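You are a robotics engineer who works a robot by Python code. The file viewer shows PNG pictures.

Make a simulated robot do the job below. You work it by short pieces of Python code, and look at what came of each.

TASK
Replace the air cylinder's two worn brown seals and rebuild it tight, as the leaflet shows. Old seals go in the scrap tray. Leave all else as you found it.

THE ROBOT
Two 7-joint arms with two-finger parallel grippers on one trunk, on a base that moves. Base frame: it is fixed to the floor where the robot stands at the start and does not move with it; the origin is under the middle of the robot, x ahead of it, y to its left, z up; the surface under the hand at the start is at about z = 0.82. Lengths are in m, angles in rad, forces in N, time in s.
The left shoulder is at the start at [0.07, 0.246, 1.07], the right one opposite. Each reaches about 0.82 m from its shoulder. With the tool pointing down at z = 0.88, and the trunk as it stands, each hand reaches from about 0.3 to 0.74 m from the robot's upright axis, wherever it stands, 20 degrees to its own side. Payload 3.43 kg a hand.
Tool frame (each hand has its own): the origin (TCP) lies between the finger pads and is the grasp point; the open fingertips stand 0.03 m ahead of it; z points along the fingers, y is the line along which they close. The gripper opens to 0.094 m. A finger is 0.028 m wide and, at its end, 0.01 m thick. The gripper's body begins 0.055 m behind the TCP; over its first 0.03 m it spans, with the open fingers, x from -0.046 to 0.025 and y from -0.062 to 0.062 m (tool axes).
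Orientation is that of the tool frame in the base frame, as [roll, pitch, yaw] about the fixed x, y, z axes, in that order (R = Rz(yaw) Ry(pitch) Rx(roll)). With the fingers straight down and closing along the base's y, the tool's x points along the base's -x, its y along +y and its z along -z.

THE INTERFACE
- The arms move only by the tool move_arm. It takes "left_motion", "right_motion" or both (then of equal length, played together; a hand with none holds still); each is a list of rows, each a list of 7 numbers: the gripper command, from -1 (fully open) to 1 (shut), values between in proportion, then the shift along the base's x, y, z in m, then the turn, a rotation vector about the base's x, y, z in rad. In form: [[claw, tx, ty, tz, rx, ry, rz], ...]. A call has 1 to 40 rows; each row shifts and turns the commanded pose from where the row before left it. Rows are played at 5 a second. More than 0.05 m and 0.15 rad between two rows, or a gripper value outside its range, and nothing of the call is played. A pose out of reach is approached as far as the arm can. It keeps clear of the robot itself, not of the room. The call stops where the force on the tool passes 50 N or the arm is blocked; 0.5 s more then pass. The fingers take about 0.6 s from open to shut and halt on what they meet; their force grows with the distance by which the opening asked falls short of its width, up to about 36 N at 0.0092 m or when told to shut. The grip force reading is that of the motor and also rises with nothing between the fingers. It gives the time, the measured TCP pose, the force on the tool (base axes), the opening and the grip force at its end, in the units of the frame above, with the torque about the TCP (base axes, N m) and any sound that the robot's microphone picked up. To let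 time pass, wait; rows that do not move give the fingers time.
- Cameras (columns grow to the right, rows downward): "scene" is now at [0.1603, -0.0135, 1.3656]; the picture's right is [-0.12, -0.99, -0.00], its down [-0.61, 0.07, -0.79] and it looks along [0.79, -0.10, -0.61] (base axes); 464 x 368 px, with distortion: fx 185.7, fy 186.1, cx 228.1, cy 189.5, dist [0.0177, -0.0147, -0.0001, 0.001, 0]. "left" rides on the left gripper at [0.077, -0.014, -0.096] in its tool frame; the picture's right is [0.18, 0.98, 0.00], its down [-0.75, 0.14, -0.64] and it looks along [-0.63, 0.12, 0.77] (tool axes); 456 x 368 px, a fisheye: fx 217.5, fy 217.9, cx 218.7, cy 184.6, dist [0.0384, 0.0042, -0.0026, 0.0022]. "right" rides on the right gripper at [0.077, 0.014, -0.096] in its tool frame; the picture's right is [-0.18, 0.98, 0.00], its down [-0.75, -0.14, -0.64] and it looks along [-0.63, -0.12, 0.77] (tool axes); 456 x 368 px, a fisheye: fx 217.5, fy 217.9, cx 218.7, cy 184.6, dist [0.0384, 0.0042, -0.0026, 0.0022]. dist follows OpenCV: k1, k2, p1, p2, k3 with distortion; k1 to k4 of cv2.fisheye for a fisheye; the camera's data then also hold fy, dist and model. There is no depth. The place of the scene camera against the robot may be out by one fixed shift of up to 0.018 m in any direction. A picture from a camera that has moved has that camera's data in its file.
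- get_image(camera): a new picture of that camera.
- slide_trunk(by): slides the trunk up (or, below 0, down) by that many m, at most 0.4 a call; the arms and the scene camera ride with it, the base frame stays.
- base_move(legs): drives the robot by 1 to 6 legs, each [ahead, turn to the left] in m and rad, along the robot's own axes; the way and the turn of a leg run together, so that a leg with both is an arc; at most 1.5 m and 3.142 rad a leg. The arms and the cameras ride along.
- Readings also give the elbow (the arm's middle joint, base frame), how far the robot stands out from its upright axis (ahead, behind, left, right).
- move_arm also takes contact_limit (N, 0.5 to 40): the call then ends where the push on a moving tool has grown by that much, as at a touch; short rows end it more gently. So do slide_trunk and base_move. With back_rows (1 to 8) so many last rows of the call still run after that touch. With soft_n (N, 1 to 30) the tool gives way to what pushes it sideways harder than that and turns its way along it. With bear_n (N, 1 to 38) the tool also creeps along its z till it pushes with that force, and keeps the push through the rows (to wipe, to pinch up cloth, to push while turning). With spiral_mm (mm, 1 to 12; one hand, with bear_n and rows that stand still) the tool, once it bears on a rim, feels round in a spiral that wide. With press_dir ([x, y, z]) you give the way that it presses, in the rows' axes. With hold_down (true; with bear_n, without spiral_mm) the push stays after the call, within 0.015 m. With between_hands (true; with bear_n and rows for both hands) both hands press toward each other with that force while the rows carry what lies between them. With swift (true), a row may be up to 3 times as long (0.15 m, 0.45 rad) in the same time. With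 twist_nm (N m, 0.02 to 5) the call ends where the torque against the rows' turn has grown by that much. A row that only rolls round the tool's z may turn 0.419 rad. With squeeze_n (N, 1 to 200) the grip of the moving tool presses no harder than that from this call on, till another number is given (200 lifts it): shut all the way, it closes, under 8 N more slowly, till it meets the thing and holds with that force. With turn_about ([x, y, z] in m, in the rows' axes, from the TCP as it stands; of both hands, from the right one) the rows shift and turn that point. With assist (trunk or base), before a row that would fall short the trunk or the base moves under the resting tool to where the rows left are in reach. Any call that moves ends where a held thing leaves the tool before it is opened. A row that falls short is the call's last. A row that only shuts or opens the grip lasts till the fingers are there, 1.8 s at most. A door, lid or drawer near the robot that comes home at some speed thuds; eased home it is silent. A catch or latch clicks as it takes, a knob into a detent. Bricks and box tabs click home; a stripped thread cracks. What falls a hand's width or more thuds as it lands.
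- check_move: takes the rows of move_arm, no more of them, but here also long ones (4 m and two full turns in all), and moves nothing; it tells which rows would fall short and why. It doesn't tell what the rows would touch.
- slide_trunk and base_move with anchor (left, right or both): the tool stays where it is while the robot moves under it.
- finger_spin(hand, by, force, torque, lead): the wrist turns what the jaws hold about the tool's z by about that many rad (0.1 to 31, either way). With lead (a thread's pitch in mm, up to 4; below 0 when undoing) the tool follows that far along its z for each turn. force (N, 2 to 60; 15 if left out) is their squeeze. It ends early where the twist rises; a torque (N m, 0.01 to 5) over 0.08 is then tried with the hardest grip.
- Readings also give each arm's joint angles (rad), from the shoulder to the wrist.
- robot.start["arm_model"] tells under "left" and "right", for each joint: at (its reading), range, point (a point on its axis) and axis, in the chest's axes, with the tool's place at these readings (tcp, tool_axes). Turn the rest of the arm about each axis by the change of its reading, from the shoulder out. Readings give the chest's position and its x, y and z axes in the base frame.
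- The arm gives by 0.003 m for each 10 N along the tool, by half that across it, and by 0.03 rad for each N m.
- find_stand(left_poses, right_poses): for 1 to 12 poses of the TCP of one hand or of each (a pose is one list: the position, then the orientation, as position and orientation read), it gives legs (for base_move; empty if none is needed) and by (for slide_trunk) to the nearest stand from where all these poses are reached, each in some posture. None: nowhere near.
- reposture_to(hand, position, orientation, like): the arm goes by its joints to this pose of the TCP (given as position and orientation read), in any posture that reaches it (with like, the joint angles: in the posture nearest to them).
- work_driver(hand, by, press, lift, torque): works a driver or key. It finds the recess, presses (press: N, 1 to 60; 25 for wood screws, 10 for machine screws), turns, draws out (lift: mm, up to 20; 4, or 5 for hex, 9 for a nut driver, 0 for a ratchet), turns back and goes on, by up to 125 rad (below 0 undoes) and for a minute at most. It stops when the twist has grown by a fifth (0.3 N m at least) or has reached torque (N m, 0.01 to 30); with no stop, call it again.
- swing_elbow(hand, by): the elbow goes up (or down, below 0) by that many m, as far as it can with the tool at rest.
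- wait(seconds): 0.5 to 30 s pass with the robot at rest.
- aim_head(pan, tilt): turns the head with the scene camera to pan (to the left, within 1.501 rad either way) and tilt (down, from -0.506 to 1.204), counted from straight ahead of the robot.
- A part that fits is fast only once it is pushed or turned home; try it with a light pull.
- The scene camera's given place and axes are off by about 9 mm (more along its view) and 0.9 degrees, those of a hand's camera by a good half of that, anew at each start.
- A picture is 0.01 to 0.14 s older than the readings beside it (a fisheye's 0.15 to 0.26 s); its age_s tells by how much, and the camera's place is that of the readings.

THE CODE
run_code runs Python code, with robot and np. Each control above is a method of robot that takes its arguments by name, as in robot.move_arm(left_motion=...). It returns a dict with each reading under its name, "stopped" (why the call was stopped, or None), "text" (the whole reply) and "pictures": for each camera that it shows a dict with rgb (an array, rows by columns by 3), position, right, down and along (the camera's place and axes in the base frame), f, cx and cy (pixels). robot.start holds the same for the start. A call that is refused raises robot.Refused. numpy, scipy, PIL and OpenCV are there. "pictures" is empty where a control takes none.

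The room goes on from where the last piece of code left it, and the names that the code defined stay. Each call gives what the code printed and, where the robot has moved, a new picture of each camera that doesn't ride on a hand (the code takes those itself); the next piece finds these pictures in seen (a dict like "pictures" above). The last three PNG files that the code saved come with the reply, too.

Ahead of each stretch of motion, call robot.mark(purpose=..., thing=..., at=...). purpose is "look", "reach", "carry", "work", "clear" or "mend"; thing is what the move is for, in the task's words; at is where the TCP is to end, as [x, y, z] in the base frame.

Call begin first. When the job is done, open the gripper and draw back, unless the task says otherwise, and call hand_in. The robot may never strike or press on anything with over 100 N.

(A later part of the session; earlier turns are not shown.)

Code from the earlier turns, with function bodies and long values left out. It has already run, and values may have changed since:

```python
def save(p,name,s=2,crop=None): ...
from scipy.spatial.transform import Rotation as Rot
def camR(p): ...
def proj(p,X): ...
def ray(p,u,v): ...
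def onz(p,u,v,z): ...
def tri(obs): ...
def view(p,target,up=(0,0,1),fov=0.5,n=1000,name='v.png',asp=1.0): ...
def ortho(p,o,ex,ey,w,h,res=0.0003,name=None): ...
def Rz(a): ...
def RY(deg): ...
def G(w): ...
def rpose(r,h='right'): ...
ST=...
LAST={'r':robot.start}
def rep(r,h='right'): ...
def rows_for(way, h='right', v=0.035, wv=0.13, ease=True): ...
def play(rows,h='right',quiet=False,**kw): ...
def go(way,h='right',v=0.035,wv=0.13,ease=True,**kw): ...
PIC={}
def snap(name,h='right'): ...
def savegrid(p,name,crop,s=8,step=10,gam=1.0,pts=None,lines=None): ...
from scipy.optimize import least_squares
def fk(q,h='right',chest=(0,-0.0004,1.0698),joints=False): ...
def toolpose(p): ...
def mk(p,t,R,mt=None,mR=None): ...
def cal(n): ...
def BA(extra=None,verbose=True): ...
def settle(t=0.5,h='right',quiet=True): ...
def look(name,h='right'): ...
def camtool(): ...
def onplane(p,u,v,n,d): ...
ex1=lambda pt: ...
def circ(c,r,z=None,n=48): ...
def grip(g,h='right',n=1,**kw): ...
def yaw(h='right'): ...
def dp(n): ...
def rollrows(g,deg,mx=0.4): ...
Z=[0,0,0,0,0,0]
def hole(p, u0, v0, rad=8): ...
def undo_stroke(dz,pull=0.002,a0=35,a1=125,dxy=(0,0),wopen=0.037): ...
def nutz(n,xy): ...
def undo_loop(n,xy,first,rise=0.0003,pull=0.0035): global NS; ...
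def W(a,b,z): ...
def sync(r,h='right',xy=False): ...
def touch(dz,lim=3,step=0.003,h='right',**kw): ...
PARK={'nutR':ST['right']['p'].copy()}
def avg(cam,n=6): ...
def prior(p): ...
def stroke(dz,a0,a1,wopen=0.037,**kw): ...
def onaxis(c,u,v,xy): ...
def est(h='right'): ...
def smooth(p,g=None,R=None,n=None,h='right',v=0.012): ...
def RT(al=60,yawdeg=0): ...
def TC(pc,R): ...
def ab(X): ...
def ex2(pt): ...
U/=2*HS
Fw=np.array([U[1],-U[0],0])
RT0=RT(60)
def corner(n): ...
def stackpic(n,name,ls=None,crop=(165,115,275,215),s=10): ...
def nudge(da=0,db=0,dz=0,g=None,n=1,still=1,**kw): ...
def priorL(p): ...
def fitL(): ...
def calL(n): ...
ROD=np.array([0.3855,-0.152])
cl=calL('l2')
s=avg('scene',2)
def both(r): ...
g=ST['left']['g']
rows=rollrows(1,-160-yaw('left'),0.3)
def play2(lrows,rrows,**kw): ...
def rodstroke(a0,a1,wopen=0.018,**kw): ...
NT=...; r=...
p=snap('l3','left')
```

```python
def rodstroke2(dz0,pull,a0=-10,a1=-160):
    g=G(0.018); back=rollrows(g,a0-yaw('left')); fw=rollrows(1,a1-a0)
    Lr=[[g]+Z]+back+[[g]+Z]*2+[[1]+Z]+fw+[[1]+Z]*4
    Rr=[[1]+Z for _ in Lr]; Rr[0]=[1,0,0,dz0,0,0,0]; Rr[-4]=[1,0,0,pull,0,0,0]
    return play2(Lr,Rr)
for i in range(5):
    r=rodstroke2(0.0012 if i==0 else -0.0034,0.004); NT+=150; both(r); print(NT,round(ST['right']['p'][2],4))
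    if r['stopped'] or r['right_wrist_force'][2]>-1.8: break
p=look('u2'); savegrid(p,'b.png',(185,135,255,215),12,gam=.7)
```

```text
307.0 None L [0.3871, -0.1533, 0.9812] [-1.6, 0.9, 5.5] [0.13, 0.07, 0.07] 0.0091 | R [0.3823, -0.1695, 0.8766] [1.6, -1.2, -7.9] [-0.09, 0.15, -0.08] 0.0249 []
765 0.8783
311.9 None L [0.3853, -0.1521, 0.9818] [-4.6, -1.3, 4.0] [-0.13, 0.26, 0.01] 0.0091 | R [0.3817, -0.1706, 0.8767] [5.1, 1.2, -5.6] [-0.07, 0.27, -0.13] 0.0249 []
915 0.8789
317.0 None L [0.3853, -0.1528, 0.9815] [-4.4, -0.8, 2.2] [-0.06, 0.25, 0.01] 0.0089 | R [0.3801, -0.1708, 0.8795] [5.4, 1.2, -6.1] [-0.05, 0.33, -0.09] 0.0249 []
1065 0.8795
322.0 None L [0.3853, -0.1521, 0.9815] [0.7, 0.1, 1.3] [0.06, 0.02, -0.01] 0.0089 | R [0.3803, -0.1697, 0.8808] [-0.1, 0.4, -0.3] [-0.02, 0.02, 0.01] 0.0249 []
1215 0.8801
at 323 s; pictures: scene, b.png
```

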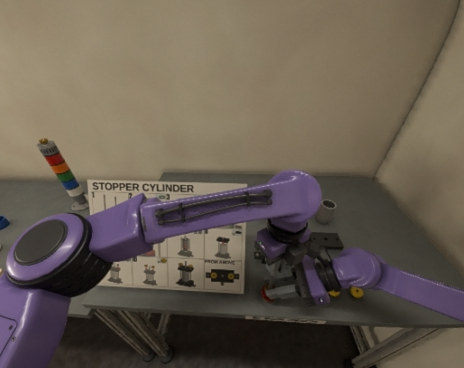

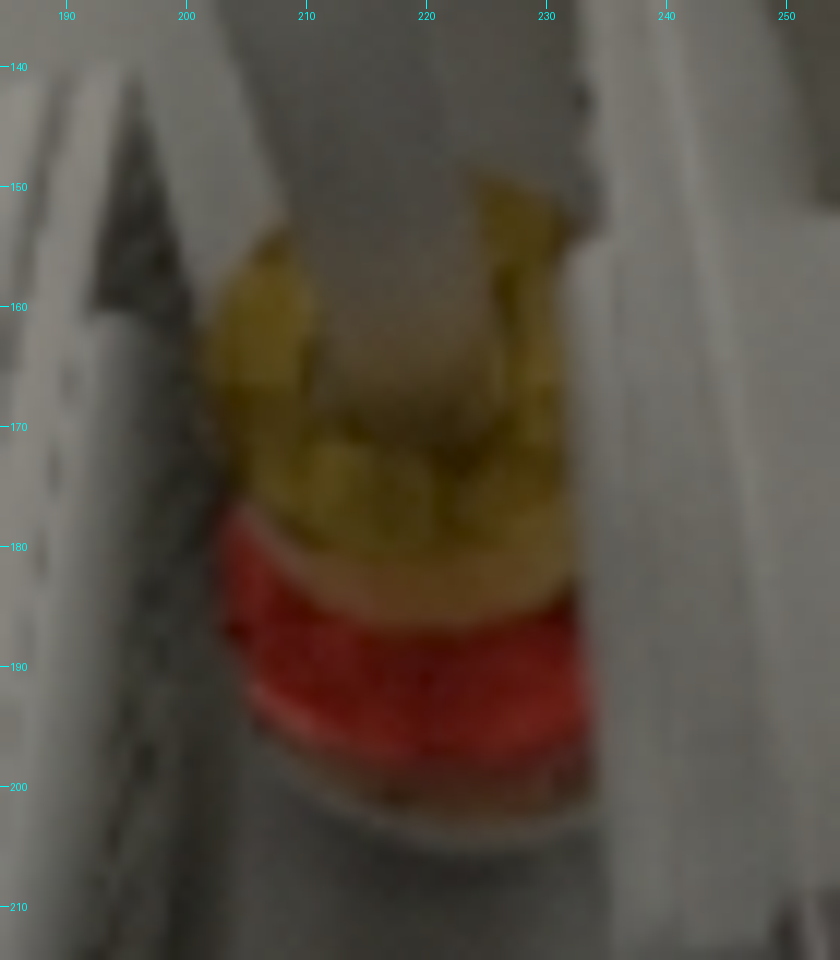

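```python
robot.mark(purpose='clear',thing='piston rod',at=[0.38,0.25,1.17])
r=grip(G(0.03),'left',quiet=True)
p0=ST['left']['p'].copy()
rows=rows_for([(p0+[0,0,0.05],None,None),(p0+[0,0.05,0.10],RY(-140),None),(np.array([0.38,0.25,1.17]),RY(-60),None)],'left'); print(robot.check_move(left_motion=rows)['text'])
r=play(rows,'left'); print(r['left_elbow'])
p=look('u3'); rep(LAST['r']); c3=cal('u3'); zc=corner('u3')[2]; print(corner('u3'))
nt2=onz(c3,218.2,164.4,zc+0.010); print(ab(nt2))
savegrid(p,'c.png',(130,0,250,215),6,gam=.7,lines=[proj(c3,[[nt2[0],nt2[1],z] for z in np.arange(0.865,0.9695,0.005)]),proj(c3,circ(nt2,0.005,0.9675))])
```

```text
every row is in reach
t 327.1 stop None p [0.3799 0.2497 1.1724] p-cmd mm [-0.1 -0.3  2.4] rot err mrad [ 0. -1.  3.] F [-0.5, -0.6, -0.4] T [0.02, 0.01, -0.03] w 0.0305 gf 0.1
  > left joints allow a turn about the tool's z of: [4.189, -2.443]
[0.153, 0.4684, 1.2376]
t 327.6 stop None p [ 0.3803 -0.1695  0.8807] p-cmd mm [-1.2  0.3  0.6] rot err mrad [-0.  1.  1.] F [0.7, -0.1, -0.9] T [0.0, -0.01, -0.03] w 0.0249 gf 27.7
[-0.1213  0.0401  0.8532]
[-0.1218  0.039   0.8632]
at 328 s; pictures: scene, c.png
```

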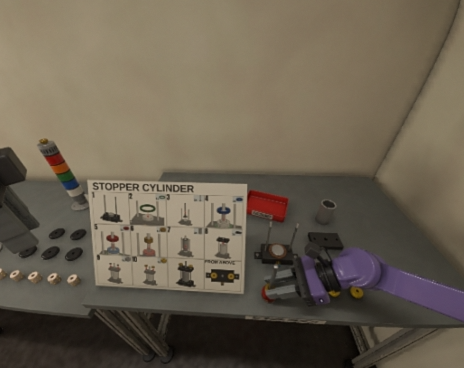

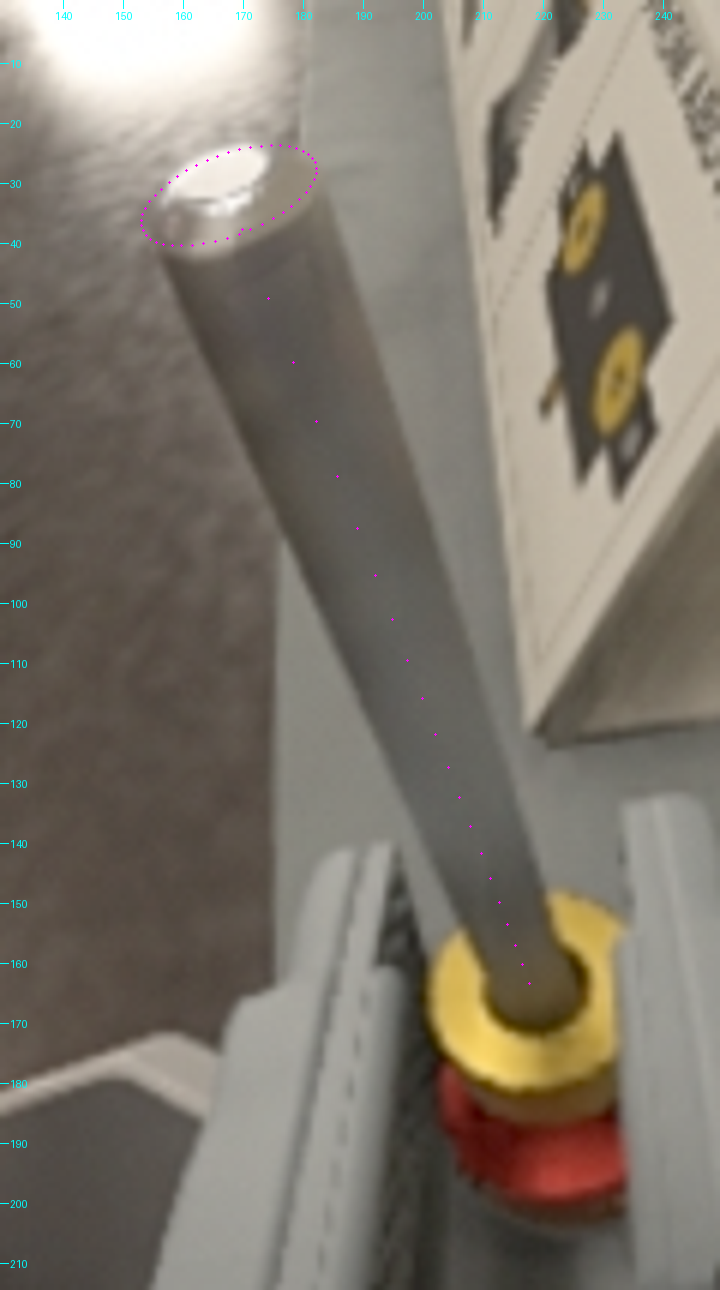

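```python
NUTP=(-0.12,-0.018); REDP=(-0.12,-0.072)
robot.mark(purpose='carry',thing='piston nut',at=list(TC(W(*NUTP,0.823),RT0)))
d=-0.0008*Fw-0.0004*U
r=play([[1,d[0]/8,d[1]/8,0.004,0,0,0]]*8+[[1]+Z]*2,contact_limit=4)
if not r['stopped'] and r['right_wrist_force'][2]>-1.6:
    p=look('u4'); print(corner('u4')); savegrid(p,'a.png',(150,60,260,225),7,gam=.7)
    r=touch(0.10,4,step=0.005)
p=look('u5'); print(corner('u5')); savegrid(p,'b.png',(165,115,285,235),8,gam=.7)
```

```text
t 329.7 stop None p [ 0.3798 -0.1691  0.9118] p-cmd mm [-0.8  0.9 -0.3] rot err mrad [-0.  1.  1.] F [-0.3, 0.1, -0.5] T [-0.02, 0.03, -0.01] w 0.0249 gf 27.4
  > right joints allow a turn about the tool's z of: [4.189, -1.745]
[-0.121   0.0407  0.8845]
t 334.7 stop None p [ 0.3798 -0.1698  1.0109] p-cmd mm [-0.8  0.2 -1.2] rot err mrad [0. 2. 1.] F [0.7, 0.6, 0.1] T [0.0, -0.01, -0.02] w 0.0249 gf 27.4
  > right joints allow a turn about the tool's z of: [4.014, -1.92]
[-0.1208  0.0411  0.9836]
at 335 s; pictures: scene, a.png, b.png
```

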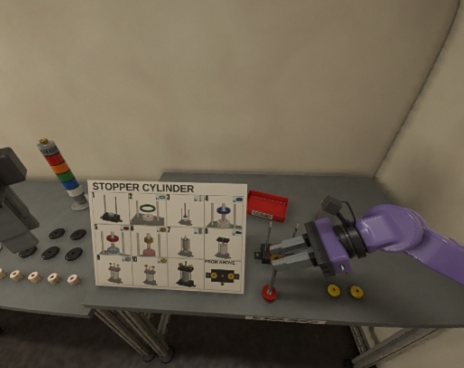

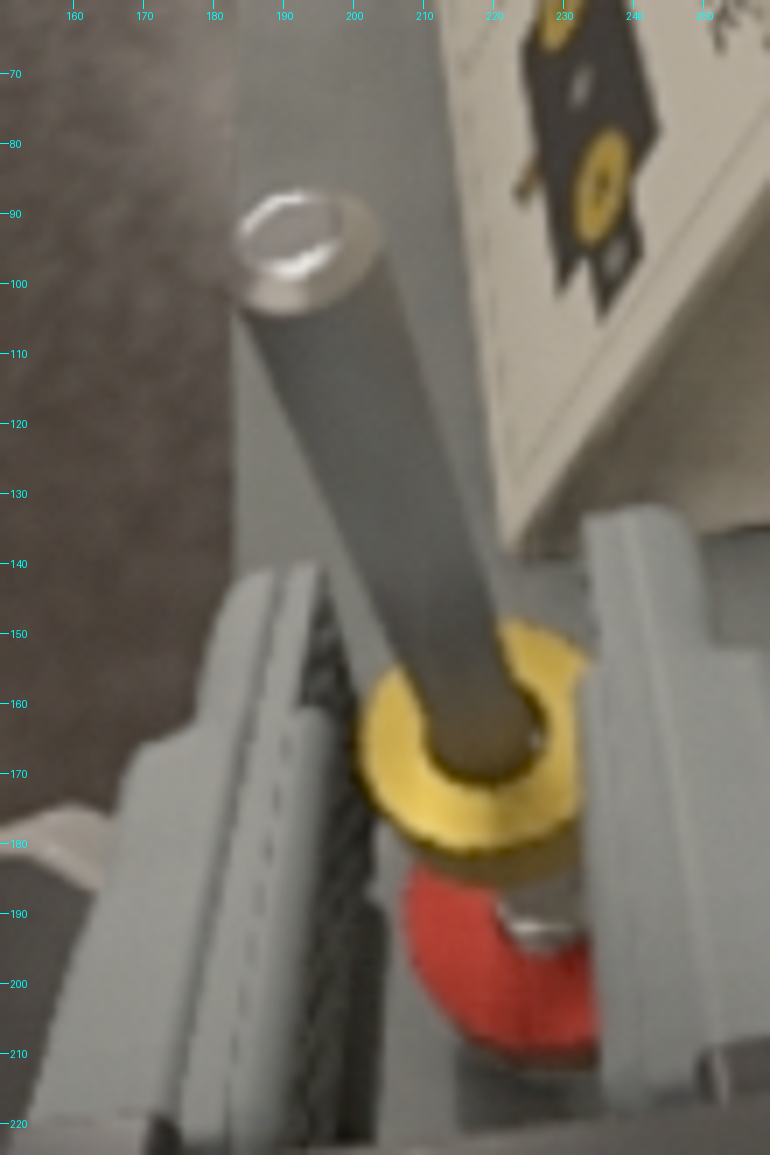

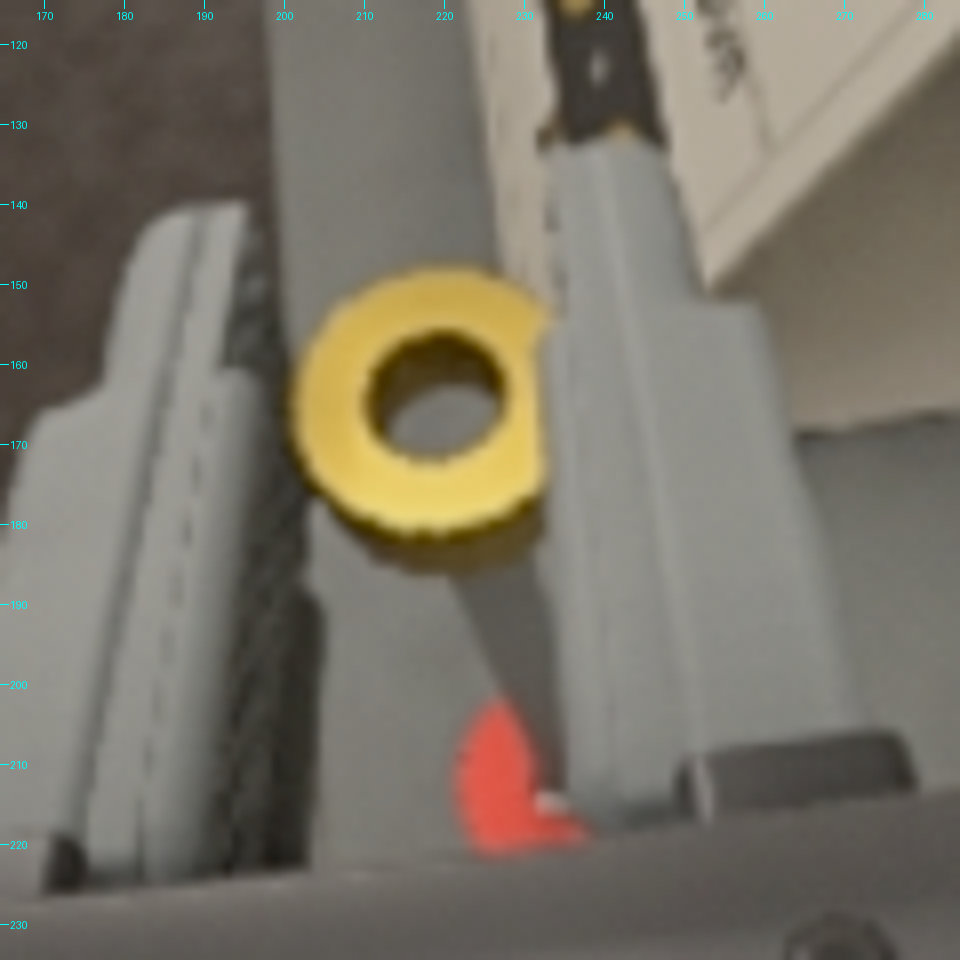

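```python
r=go([(TC(W(-0.12,0.0,0.985),RT0),None,1),(TC(W(*NUTP,0.94),RT0),None,1),(TC(W(*NUTP,0.836),RT0),None,1)],v=0.03)
r=touch(-0.02,3,step=0.002)
p=look('u6'); print(corner('u6')); PARK['pnut']=corner('u6'); savegrid(p,'a.png',(160,60,285,215),7,gam=.7)
```

```text
t 337.5 stop None p [ 0.3711 -0.2282  0.8623] p-cmd mm [ 0.7 -0.5 -0.7] rot err mrad [ 2.  1. -3.] F [-0.6, -0.4, -0.1] T [0.0, 0.01, 0.02] w 0.0249 gf 27.1
  > right joints allow a turn about the tool's z of: [4.538, -1.396]
t 340.0 stop stopped in row 10 (right hand): the force on the tool changed by as much as was asked; the commanded pose now lies on the row's line, as far along as the tool got p [ 0.3712 -0.2286  0.848 ] p-cmd mm [ 0.8 -0.9  0. ] rot err mrad [ 2.  0. -2.] F [0.4, 0.7, 1.1] T [0.02, -0.03, 0.0] w 0.0249 gf 27.7
  > right joints allow a turn about the tool's z of: [4.712, -1.396]
  > stopped in row 10 (right hand): the force on the tool changed by as much as was asked; the commanded pose now lies on the row's line, as far along as the tool got
[-0.1188 -0.0182  0.821 ]
at 340 s; pictures: scene, a.png
```

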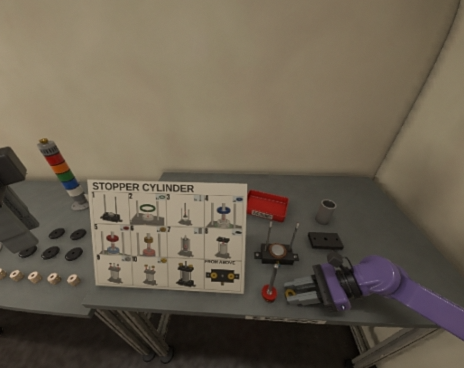

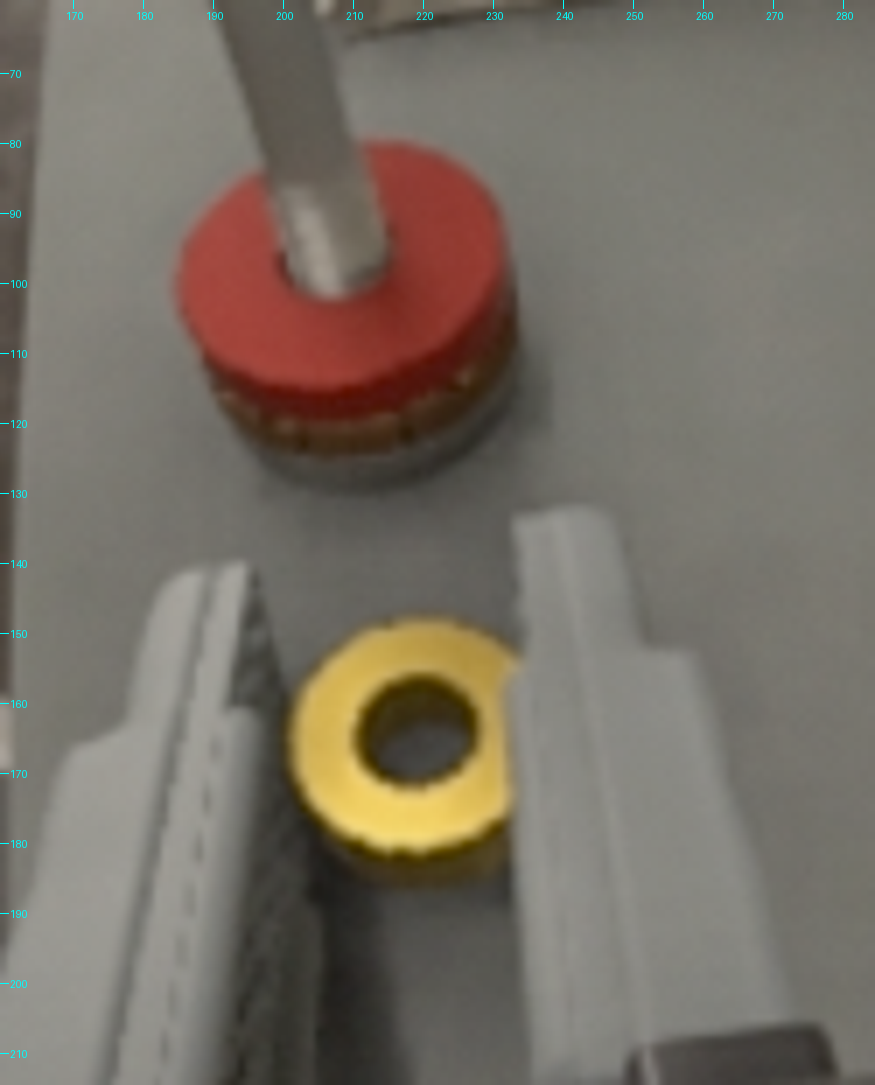

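```python
from scipy.ndimage import map_coordinates
def edgefit(c,cen,r,z,score,fixr=False,fixz=True,ang=None,win=2.5,it=3,sign=1,ret=False):
    # fit a level circle to the strongest outward fall of 'score'
    x=np.array([cen[0],cen[1],r,z]); A=np.radians(np.arange(0,360,5) if ang is None else np.array(ang))
    dirs=np.cos(A)[:,None]*U+np.sin(A)[:,None]*Fw
    P=lambda x,dr=0: proj(c,np.array([x[0],x[1],x[3]])+(x[2]+dr)*dirs)
    for k in range(it):
        q=P(x); n=P(x,1e-4)-q; t=np.roll(q,-1,0)-np.roll(q,1,0)
        tt=proj(c,np.array([x[0],x[1],x[3]])+x[2]*(np.cos(A+.01)[:,None]*U+np.sin(A+.01)[:,None]*Fw))-q; tt/=np.linalg.norm(tt,axis=1)[:,None]
        n=n-(n*tt).sum(1)[:,None]*tt; n/=np.linalg.norm(n,axis=1)[:,None]
        ss=np.arange(-win,win+.01,0.1); pts=q[:,None]+ss[None,:,None]*n[:,None]
        f=lambda o: map_coordinates(score,[(pts+o*n[:,None])[...,1],(pts+o*n[:,None])[...,0]],order=3)
        gr=sign*(f(-0.6)-f(0.6)); j=gr.argmax(1); w=gr.max(1); ok=(w>0.4*np.percentile(w,75))&(j>0)&(j<len(ss)-1); e=pts[np.arange(len(q)),j]
        free=[0,1]+([] if fixr else [2])+([] if fixz else [3])
        def res(y):
            xx=x.copy(); xx[free]=y; return (((P(xx)-e)*n).sum(1))[ok]
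        s=least_squares(res,x[free],x_scale=0.001,loss='soft_l1',f_scale=0.3); x[free]=s.x
    print('fit',ab([x[0],x[1],x[3]]),'r',round(x[2],4),'n',ok.sum(),'rms',np.round(np.sqrt(np.mean(s.fun**2)),2))
    return x
c=cal('u6'); a=PIC['u6']['rgb'].astype(float)
pc=onz(c,207.8,97,0.8436); x=edgefit(c,pc,0.0195,0.8436,a[...,0]-0.5*a[...,1])
PP=np.array([x[0],x[1],0])
savegrid(PIC['u6'],'a.png',(178,72,242,136),16,gam=.6,lines=[proj(c,circ(PP,x[2],z)) for z in (0.8436,)]+[proj(c,circ(PP,x[2],z,16)) for z in (0.8366,0.8286,0.8206)])
savegrid(PIC['u6'],'b.png',(178,72,242,136),16,gam=.6)
for v in (115.5,119.5,124.6,129.6): 
    Pn=PP-x[2]*U; print(v,ab(onaxis(c,208,v,Pn)))
```

```text
fit [-0.1208  0.0358  0.8436] r 0.0186 n 63 rms 0.51
115.5 [-0.122   0.0169  0.8425]
119.5 [-0.1229  0.0167  0.8379]
124.6 [-0.1242  0.0165  0.8318]
129.6 [-0.1255  0.0161  0.8255]
at 340 s; pictures: a.png, b.png
```

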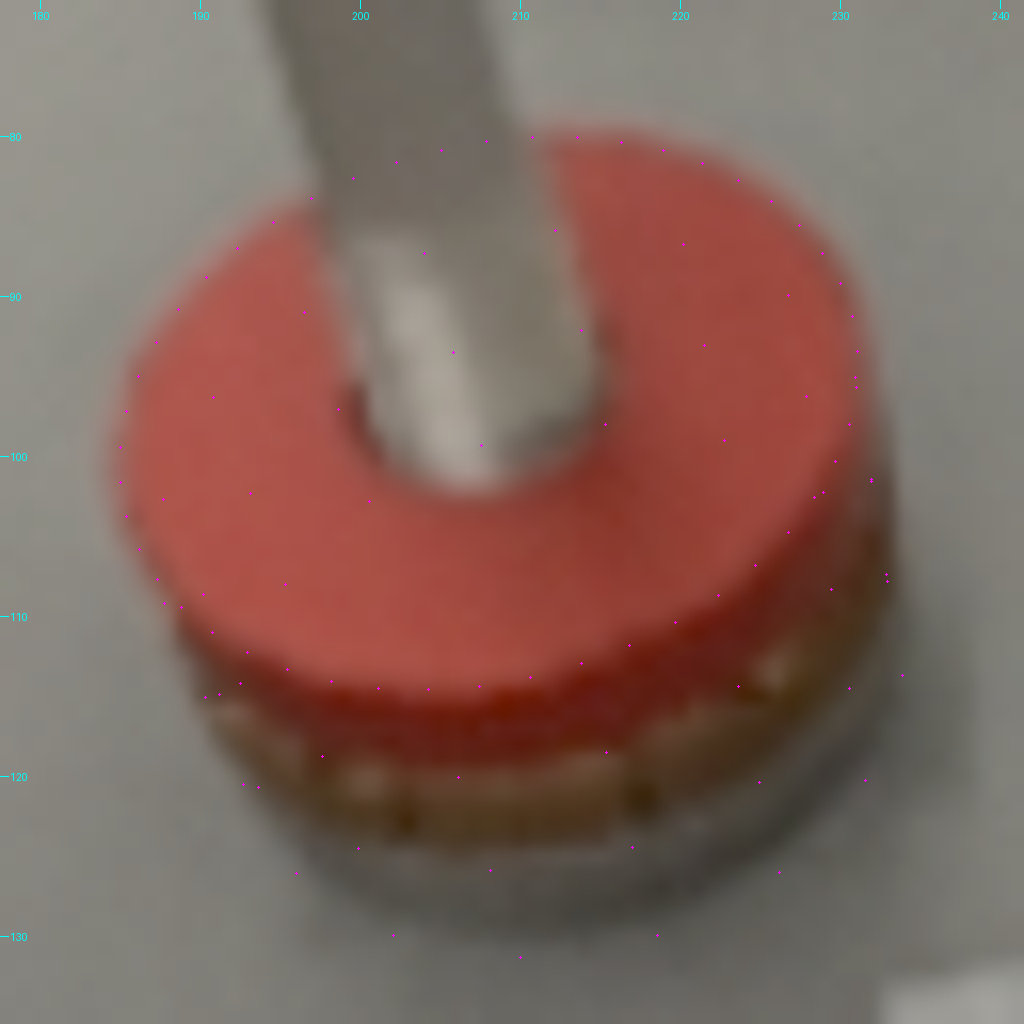

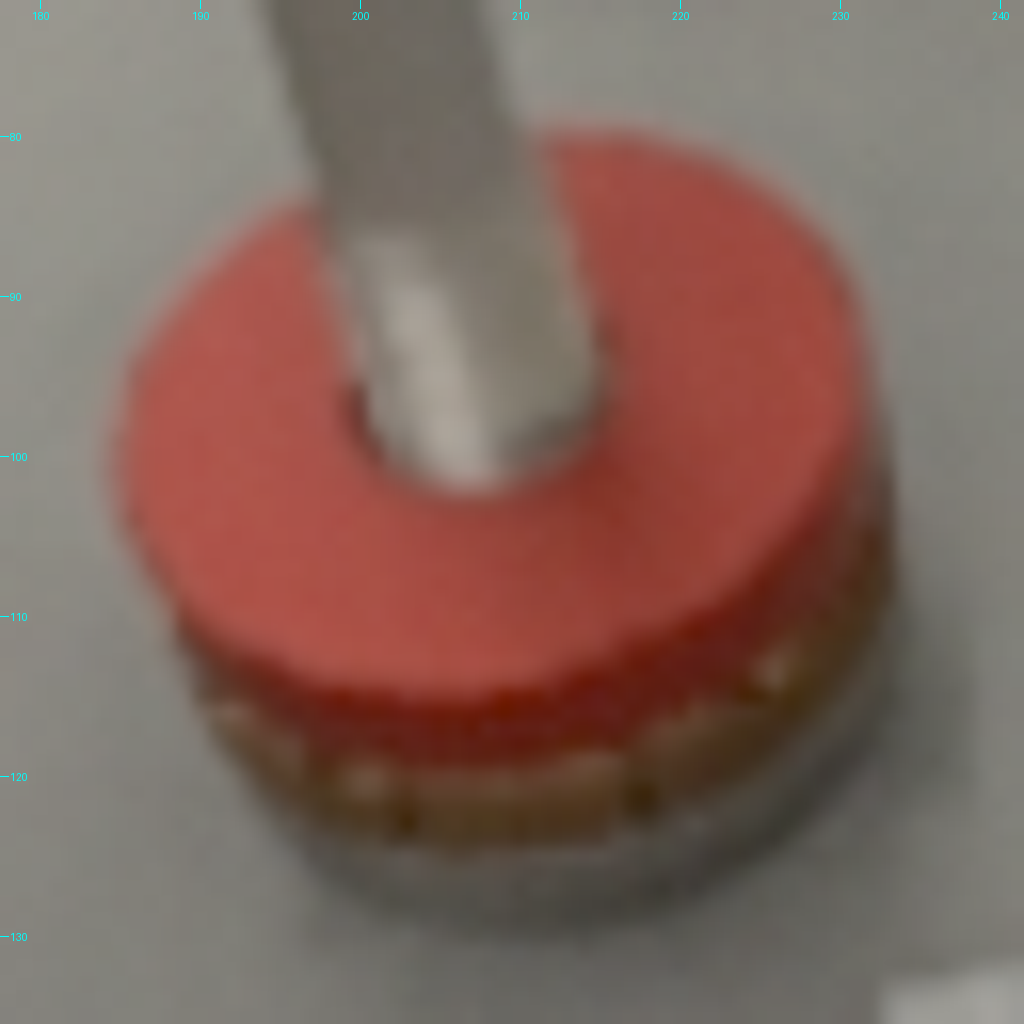

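```python
def sc_red(n): a=PIC[n]['rgb'].astype(float); return a[...,0]-a[...,1]
for z in (0.838,0.840,0.842,0.844):
    print('z',z)
    x=edgefit(cal('u6'),onz(cal('u6'),207.8,97,z),0.019,z,PIC['u6']['rgb'][...,0].astype(float)+0.0*sc_red('u6'),ang=list(range(120,250,5)),fixr=True)
    x=edgefit(cal('u6'),onz(cal('u6'),207.8,97,z),0.019,z,sc_red('u6'),ang=list(range(20,100,5))+list(range(260,325,5)))
    x=edgefit(cal('u4'),W(-0.121,0.04,0),0.019,z,sc_red('u4'),ang=list(range(200,310,5)),fixr=True)
    x=edgefit(cal('u5'),W(-0.121,0.04,0),0.019,z,sc_red('u5'),ang=list(range(250,330,5)),fixr=True)
print('rod top from u4',ab(onz(cal('u4'),190,93,0.970)))
c=cal('u6')
for n_,uv in (('rod at red',(207.3,96.7)),): print(ab(onaxis(c,*uv,W(-0.121,0.0397,0))))
savegrid(PIC['u4'],'a.png',(195,140,255,220),12,gam=.6,lines=[proj(cal('u4'),circ(W(-0.121,0.04,0),0.019,0.841))])
savegrid(PIC['u6'],'b.png',(150,0,250,136),8,gam=.6,lines=[proj(c,[W(-0.121+s_*0.005,0.04,z) for s_ in (-1,1) for z in np.arange(0.84,0.95,0.005)])])
```

```text
z 0.838
fit [-0.1215  0.0406  0.838 ] r 0.019 n 26 rms 0.28
fit [-0.1216  0.0418  0.838 ] r 0.0196 n 29 rms 0.08
fit [-0.1222  0.0394  0.838 ] r 0.019 n 21 rms 0.23
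fit [-0.1219  0.0398  0.838 ] r 0.019 n 16 rms 0.07
z 0.84
fit [-0.1212  0.039   0.84  ] r 0.019 n 26 rms 0.33
fit [-0.1213  0.0399  0.84  ] r 0.0193 n 29 rms 0.08
fit [-0.1218  0.0387  0.84  ] r 0.019 n 20 rms 0.2
fit [-0.1216  0.0393  0.84  ] r 0.019 n 16 rms 0.07
z 0.842
fit [-0.1209  0.0374  0.842 ] r 0.019 n 26 rms 0.38
fit [-0.121   0.0379  0.842 ] r 0.019 n 29 rms 0.08
fit [-0.1214  0.0381  0.842 ] r 0.019 n 20 rms 0.19
fit [-0.1213  0.0388  0.842 ] r 0.019 n 16 rms 0.07
z 0.844
fit [-0.1206  0.0358  0.844 ] r 0.019 n 26 rms 0.47
fit [-0.1208  0.0359  0.844 ] r 0.0187 n 29 rms 0.08
fit [-0.121   0.0375  0.844 ] r 0.019 n 20 rms 0.17
fit [-0.1211  0.0383  0.844 ] r 0.019 n 16 rms 0.07
rod top from u4 [-0.1217  0.0375  0.97  ]
[-0.1218  0.0396  0.8392]
at 340 s; pictures: a.png, b.png
```

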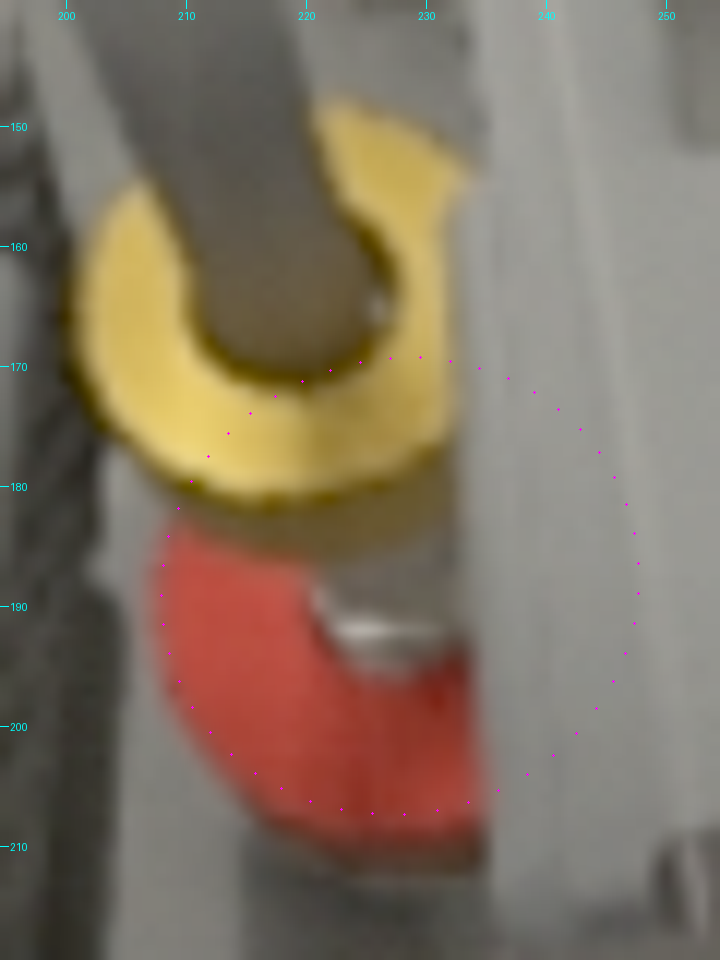

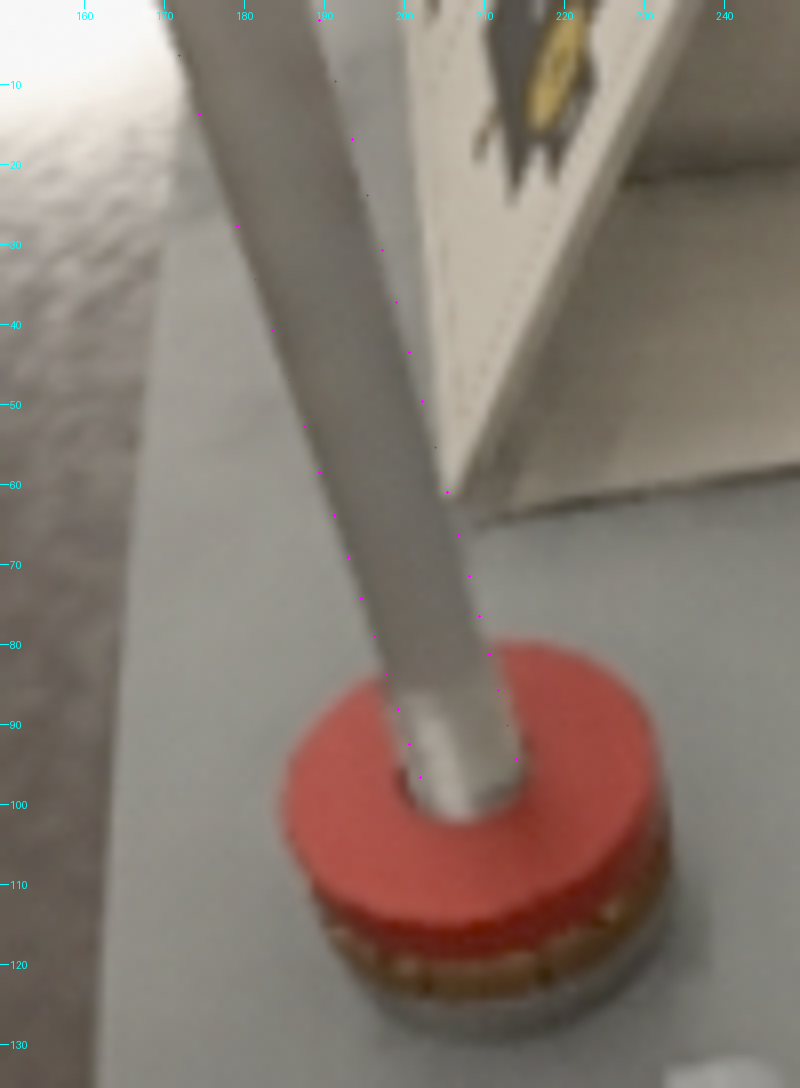

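```python
PP=W(-0.1212,0.039,0)
robot.mark(purpose='clear',thing='piston nut',at=list(TC(W(-0.12,0.0,0.84),RT0)))
r=grip(G(0.04),quiet=True)
robot.mark(purpose='reach',thing='red ring',at=list(TC(W(-0.1212,0.040,0.8365),RT0)))
r=go([(TC(W(-0.1205,-0.008,0.836),RT0),None,G(0.049)),(TC(W(-0.1215,0.030,0.840),RT0),None,None)],v=0.015,quiet=True)
r=play(smooth(TC(W(-0.1215,0.0402,0.8367),RT0),n=5),contact_limit=3)
p=look('v1'); dp('v1'); stackpic('v1','a.png',[circ(PP,0.0192,0.8413)])
x=edgefit(cal('v1'),PP,0.0192,0.8413,PIC['v1']['rgb'][...,0].astype(float),ang=list(range(120,250,5)),fixr=True)
x=edgefit(cal('v1'),PP,0.0192,0.8413,sc_red('v1'),ang=list(range(20,70,5))+list(range(260,325,5)),fixr=True)
```

```text
t 344.1 stop None p [ 0.3792 -0.1717  0.8634] p-cmd mm [-0.7 -1.4 -0.3] rot err mrad [0. 3. 3.] F [0.2, 0.1, 0.3] T [-0.02, -0.02, 0.02] w 0.0491 gf 0.0
  > right joints allow a turn about the tool's z of: [4.887, -1.396]
v1 cam [-0.4 -1.8 -0.6] [-0.4  0.6  2. ] read [-0.9 -1.1 -0.6] fk [-0.9 -0.9  0.1]
v1 corner [-0.1219  0.039   0.8364] cmd [-0.1215  0.0402  0.8367]
fit [-0.1213  0.0386  0.8413] r 0.0192 n 26 rms 0.18
fit [-0.1213  0.0387  0.8413] r 0.0192 n 23 rms 0.07
at 345 s; pictures: scene, a.png
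```

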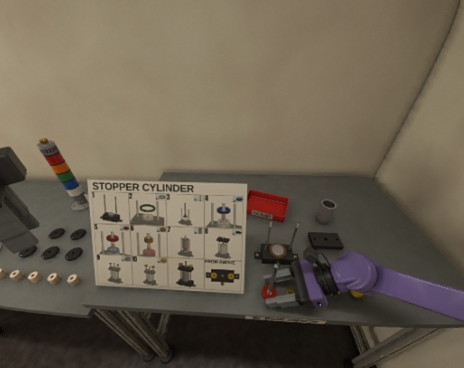

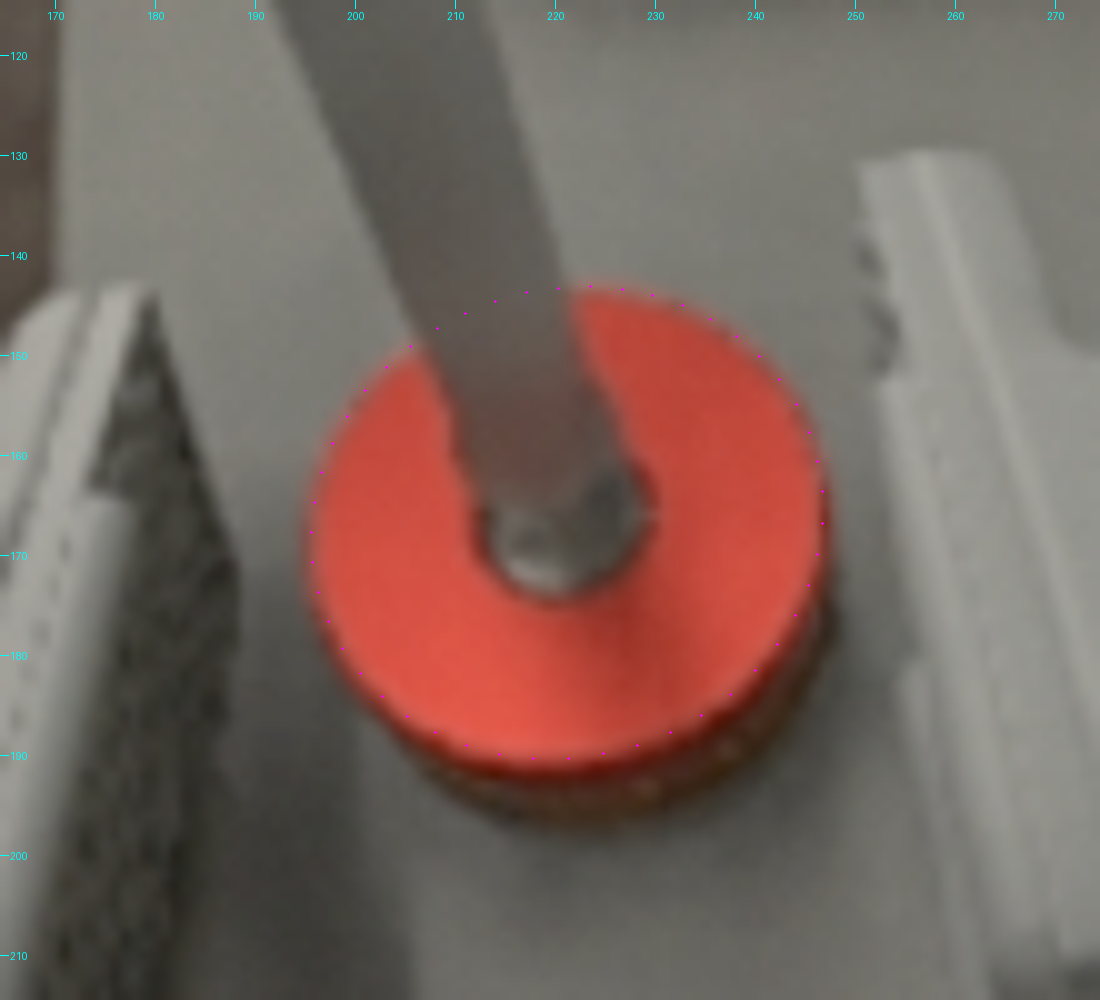

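```python
r=nudge(da=0.0005,db=0.0007,quiet=True)
r=grip(1,n=2,squeeze_n=18)
p=look('v2'); print(corner('v2')); savegrid(p,'a.png',(165,115,275,215),9,gam=.7)
robot.mark(purpose='carry',thing='red ring',at=list(TC(W(*REDP,0.821),RT0)))
r=touch(0.03,4,step=0.003)
p=look('v3'); print(corner('v3')); savegrid(p,'b.png',(165,115,275,225),9,gam=.7)
s=avg('scene',2); savegrid(s,'c.png',(245,255,315,315),14,gam=.7)
```

```text
t 346.2 stop None p [ 0.3803 -0.1693  0.8639] p-cmd mm [-0.2  0.4  0.2] rot err mrad [-3.  3.  2.] F [0.3, -0.9, 0.1] T [0.0, 0.0, 0.01] w 0.0375 gf 17.5
  > right joints allow a turn about the tool's z of: [4.887, -1.396]
[-0.1205  0.0404  0.8368]
t 349.2 stop None p [ 0.3807 -0.1699  0.893 ] p-cmd mm [ 0.2 -0.2 -0.7] rot err mrad [-3.  4.  3.] F [0.3, 0.3, 0.6] T [0.02, 0.01, -0.02] w 0.0375 gf 17.2
  > right joints allow a turn about the tool's z of: [4.363, -1.745]
[-0.1207  0.0412  0.866 ]
0.8016226261869065
at 350 s; pictures: scene, a.png, b.png, c.png
```

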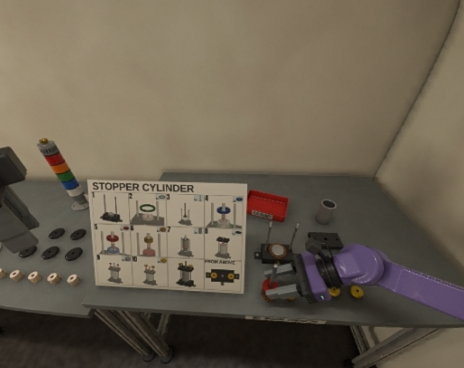

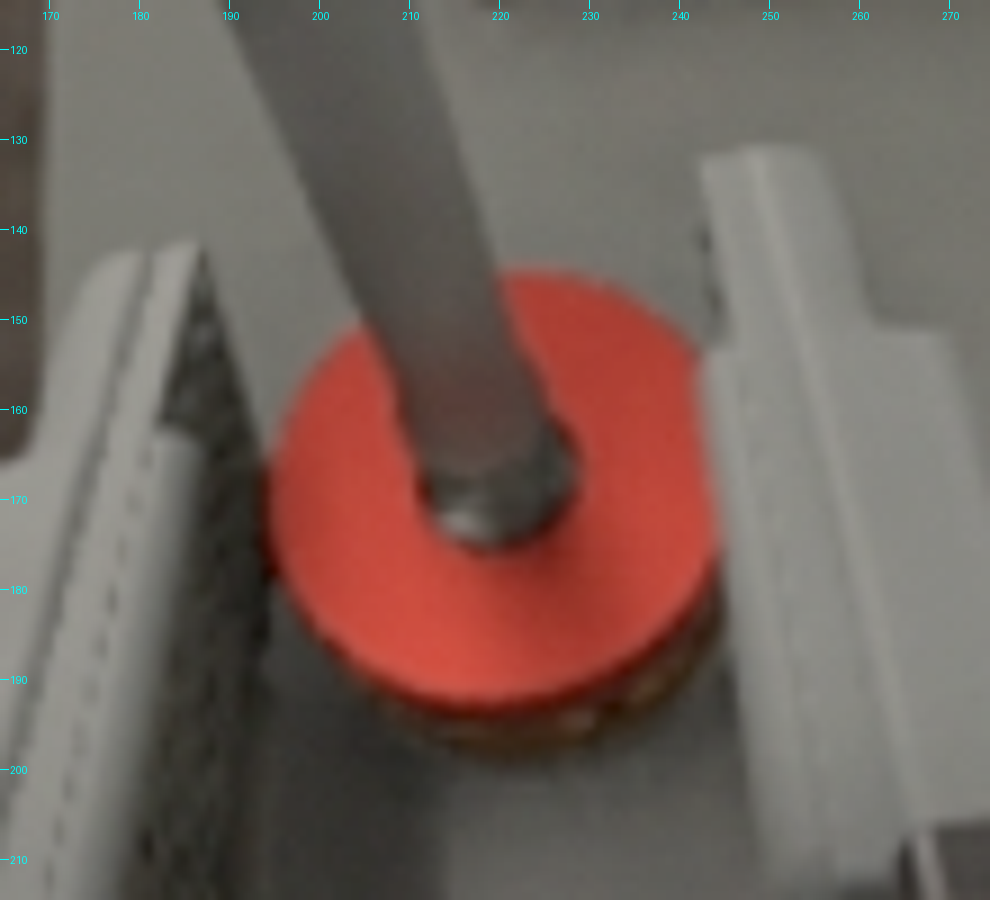

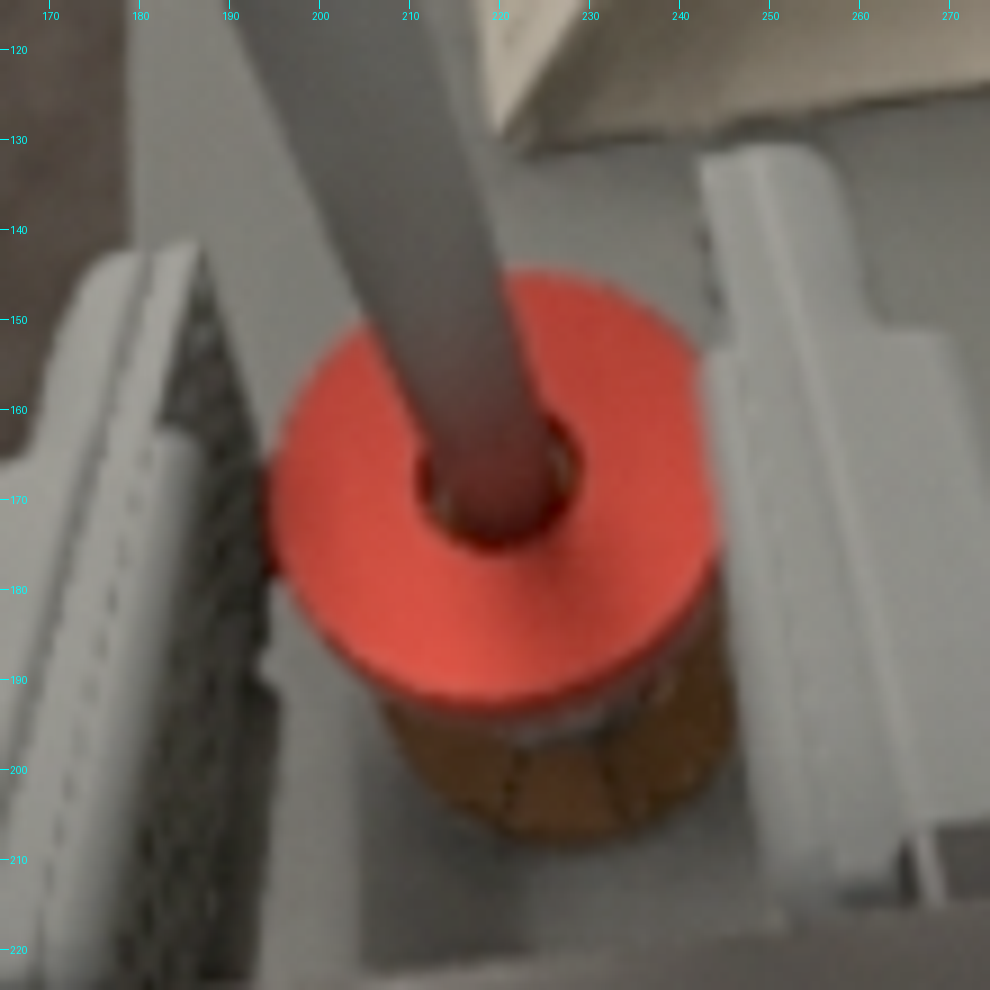

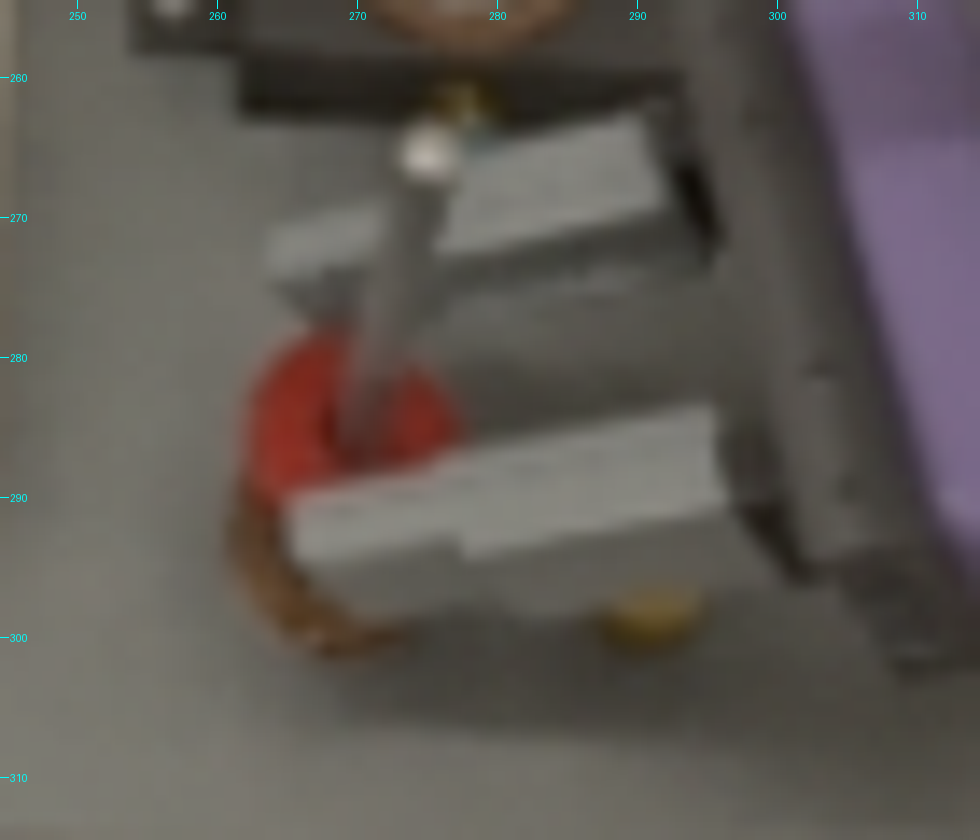

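```python
d=-0.0009*U-0.0003*Fw
r=play([[1,d[0]/3,d[1]/3,0.005,0,0,0]]*3+[[1,0,0,0.005,0,0,0]]*21,contact_limit=4)
if not r['stopped']:
    r=go([(TC(W(-0.12,-0.01,0.987),RT0),None,1),(TC(W(*REDP,0.93),RT0),None,1),(TC(W(*REDP,0.836),RT0),None,1)],v=0.03)
    r=touch(-0.02,3,step=0.002)
    p=look('v4'); print(corner('v4')); PARK['red']=corner('v4'); savegrid(p,'a.png',(150,20,285,215),7,gam=.7)
```

```text
t 355.1 stop None p [ 0.3788 -0.1702  1.0132] p-cmd mm [-1.2  0.3 -0.5] rot err mrad [-3.  3.  2.] F [0.4, 0.7, 0.6] T [-0.02, 0.0, 0.0] w 0.0375 gf 17.2
  > right joints allow a turn about the tool's z of: [4.014, -1.92]
t 357.5 stop None p [ 0.357  -0.2804  0.8613] p-cmd mm [-3.3  0.4 -1.7] rot err mrad [-3.  3.  2.] F [-0.1, -0.1, 0.5] T [-0.03, 0.0, 0.01] w 0.0375 gf 17.1
  > right joints allow a turn about the tool's z of: [4.712, -1.222]
t 359.9 stop stopped in row 9 (right hand): the force on the tool changed by as much as was asked; the commanded pose now lies on the row's line, as far along as the tool got p [ 0.361  -0.2823  0.8476] p-cmd mm [ 0.7 -1.5  0. ] rot err mrad [0. 2. 3.] F [0.8, -0.1, 1.5] T [0.04, 0.0, -0.01] w 0.0375 gf 17.8
  > right joints allow a turn about the tool's z of: [4.712, -1.222]
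  > stopped in row 9 (right hand): the force on the tool changed by as much as was asked; the commanded pose now lies on the row's line, as far along as the tool got
[-0.1192 -0.0735  0.8201]
at 360 s; pictures: scene, a.png
```

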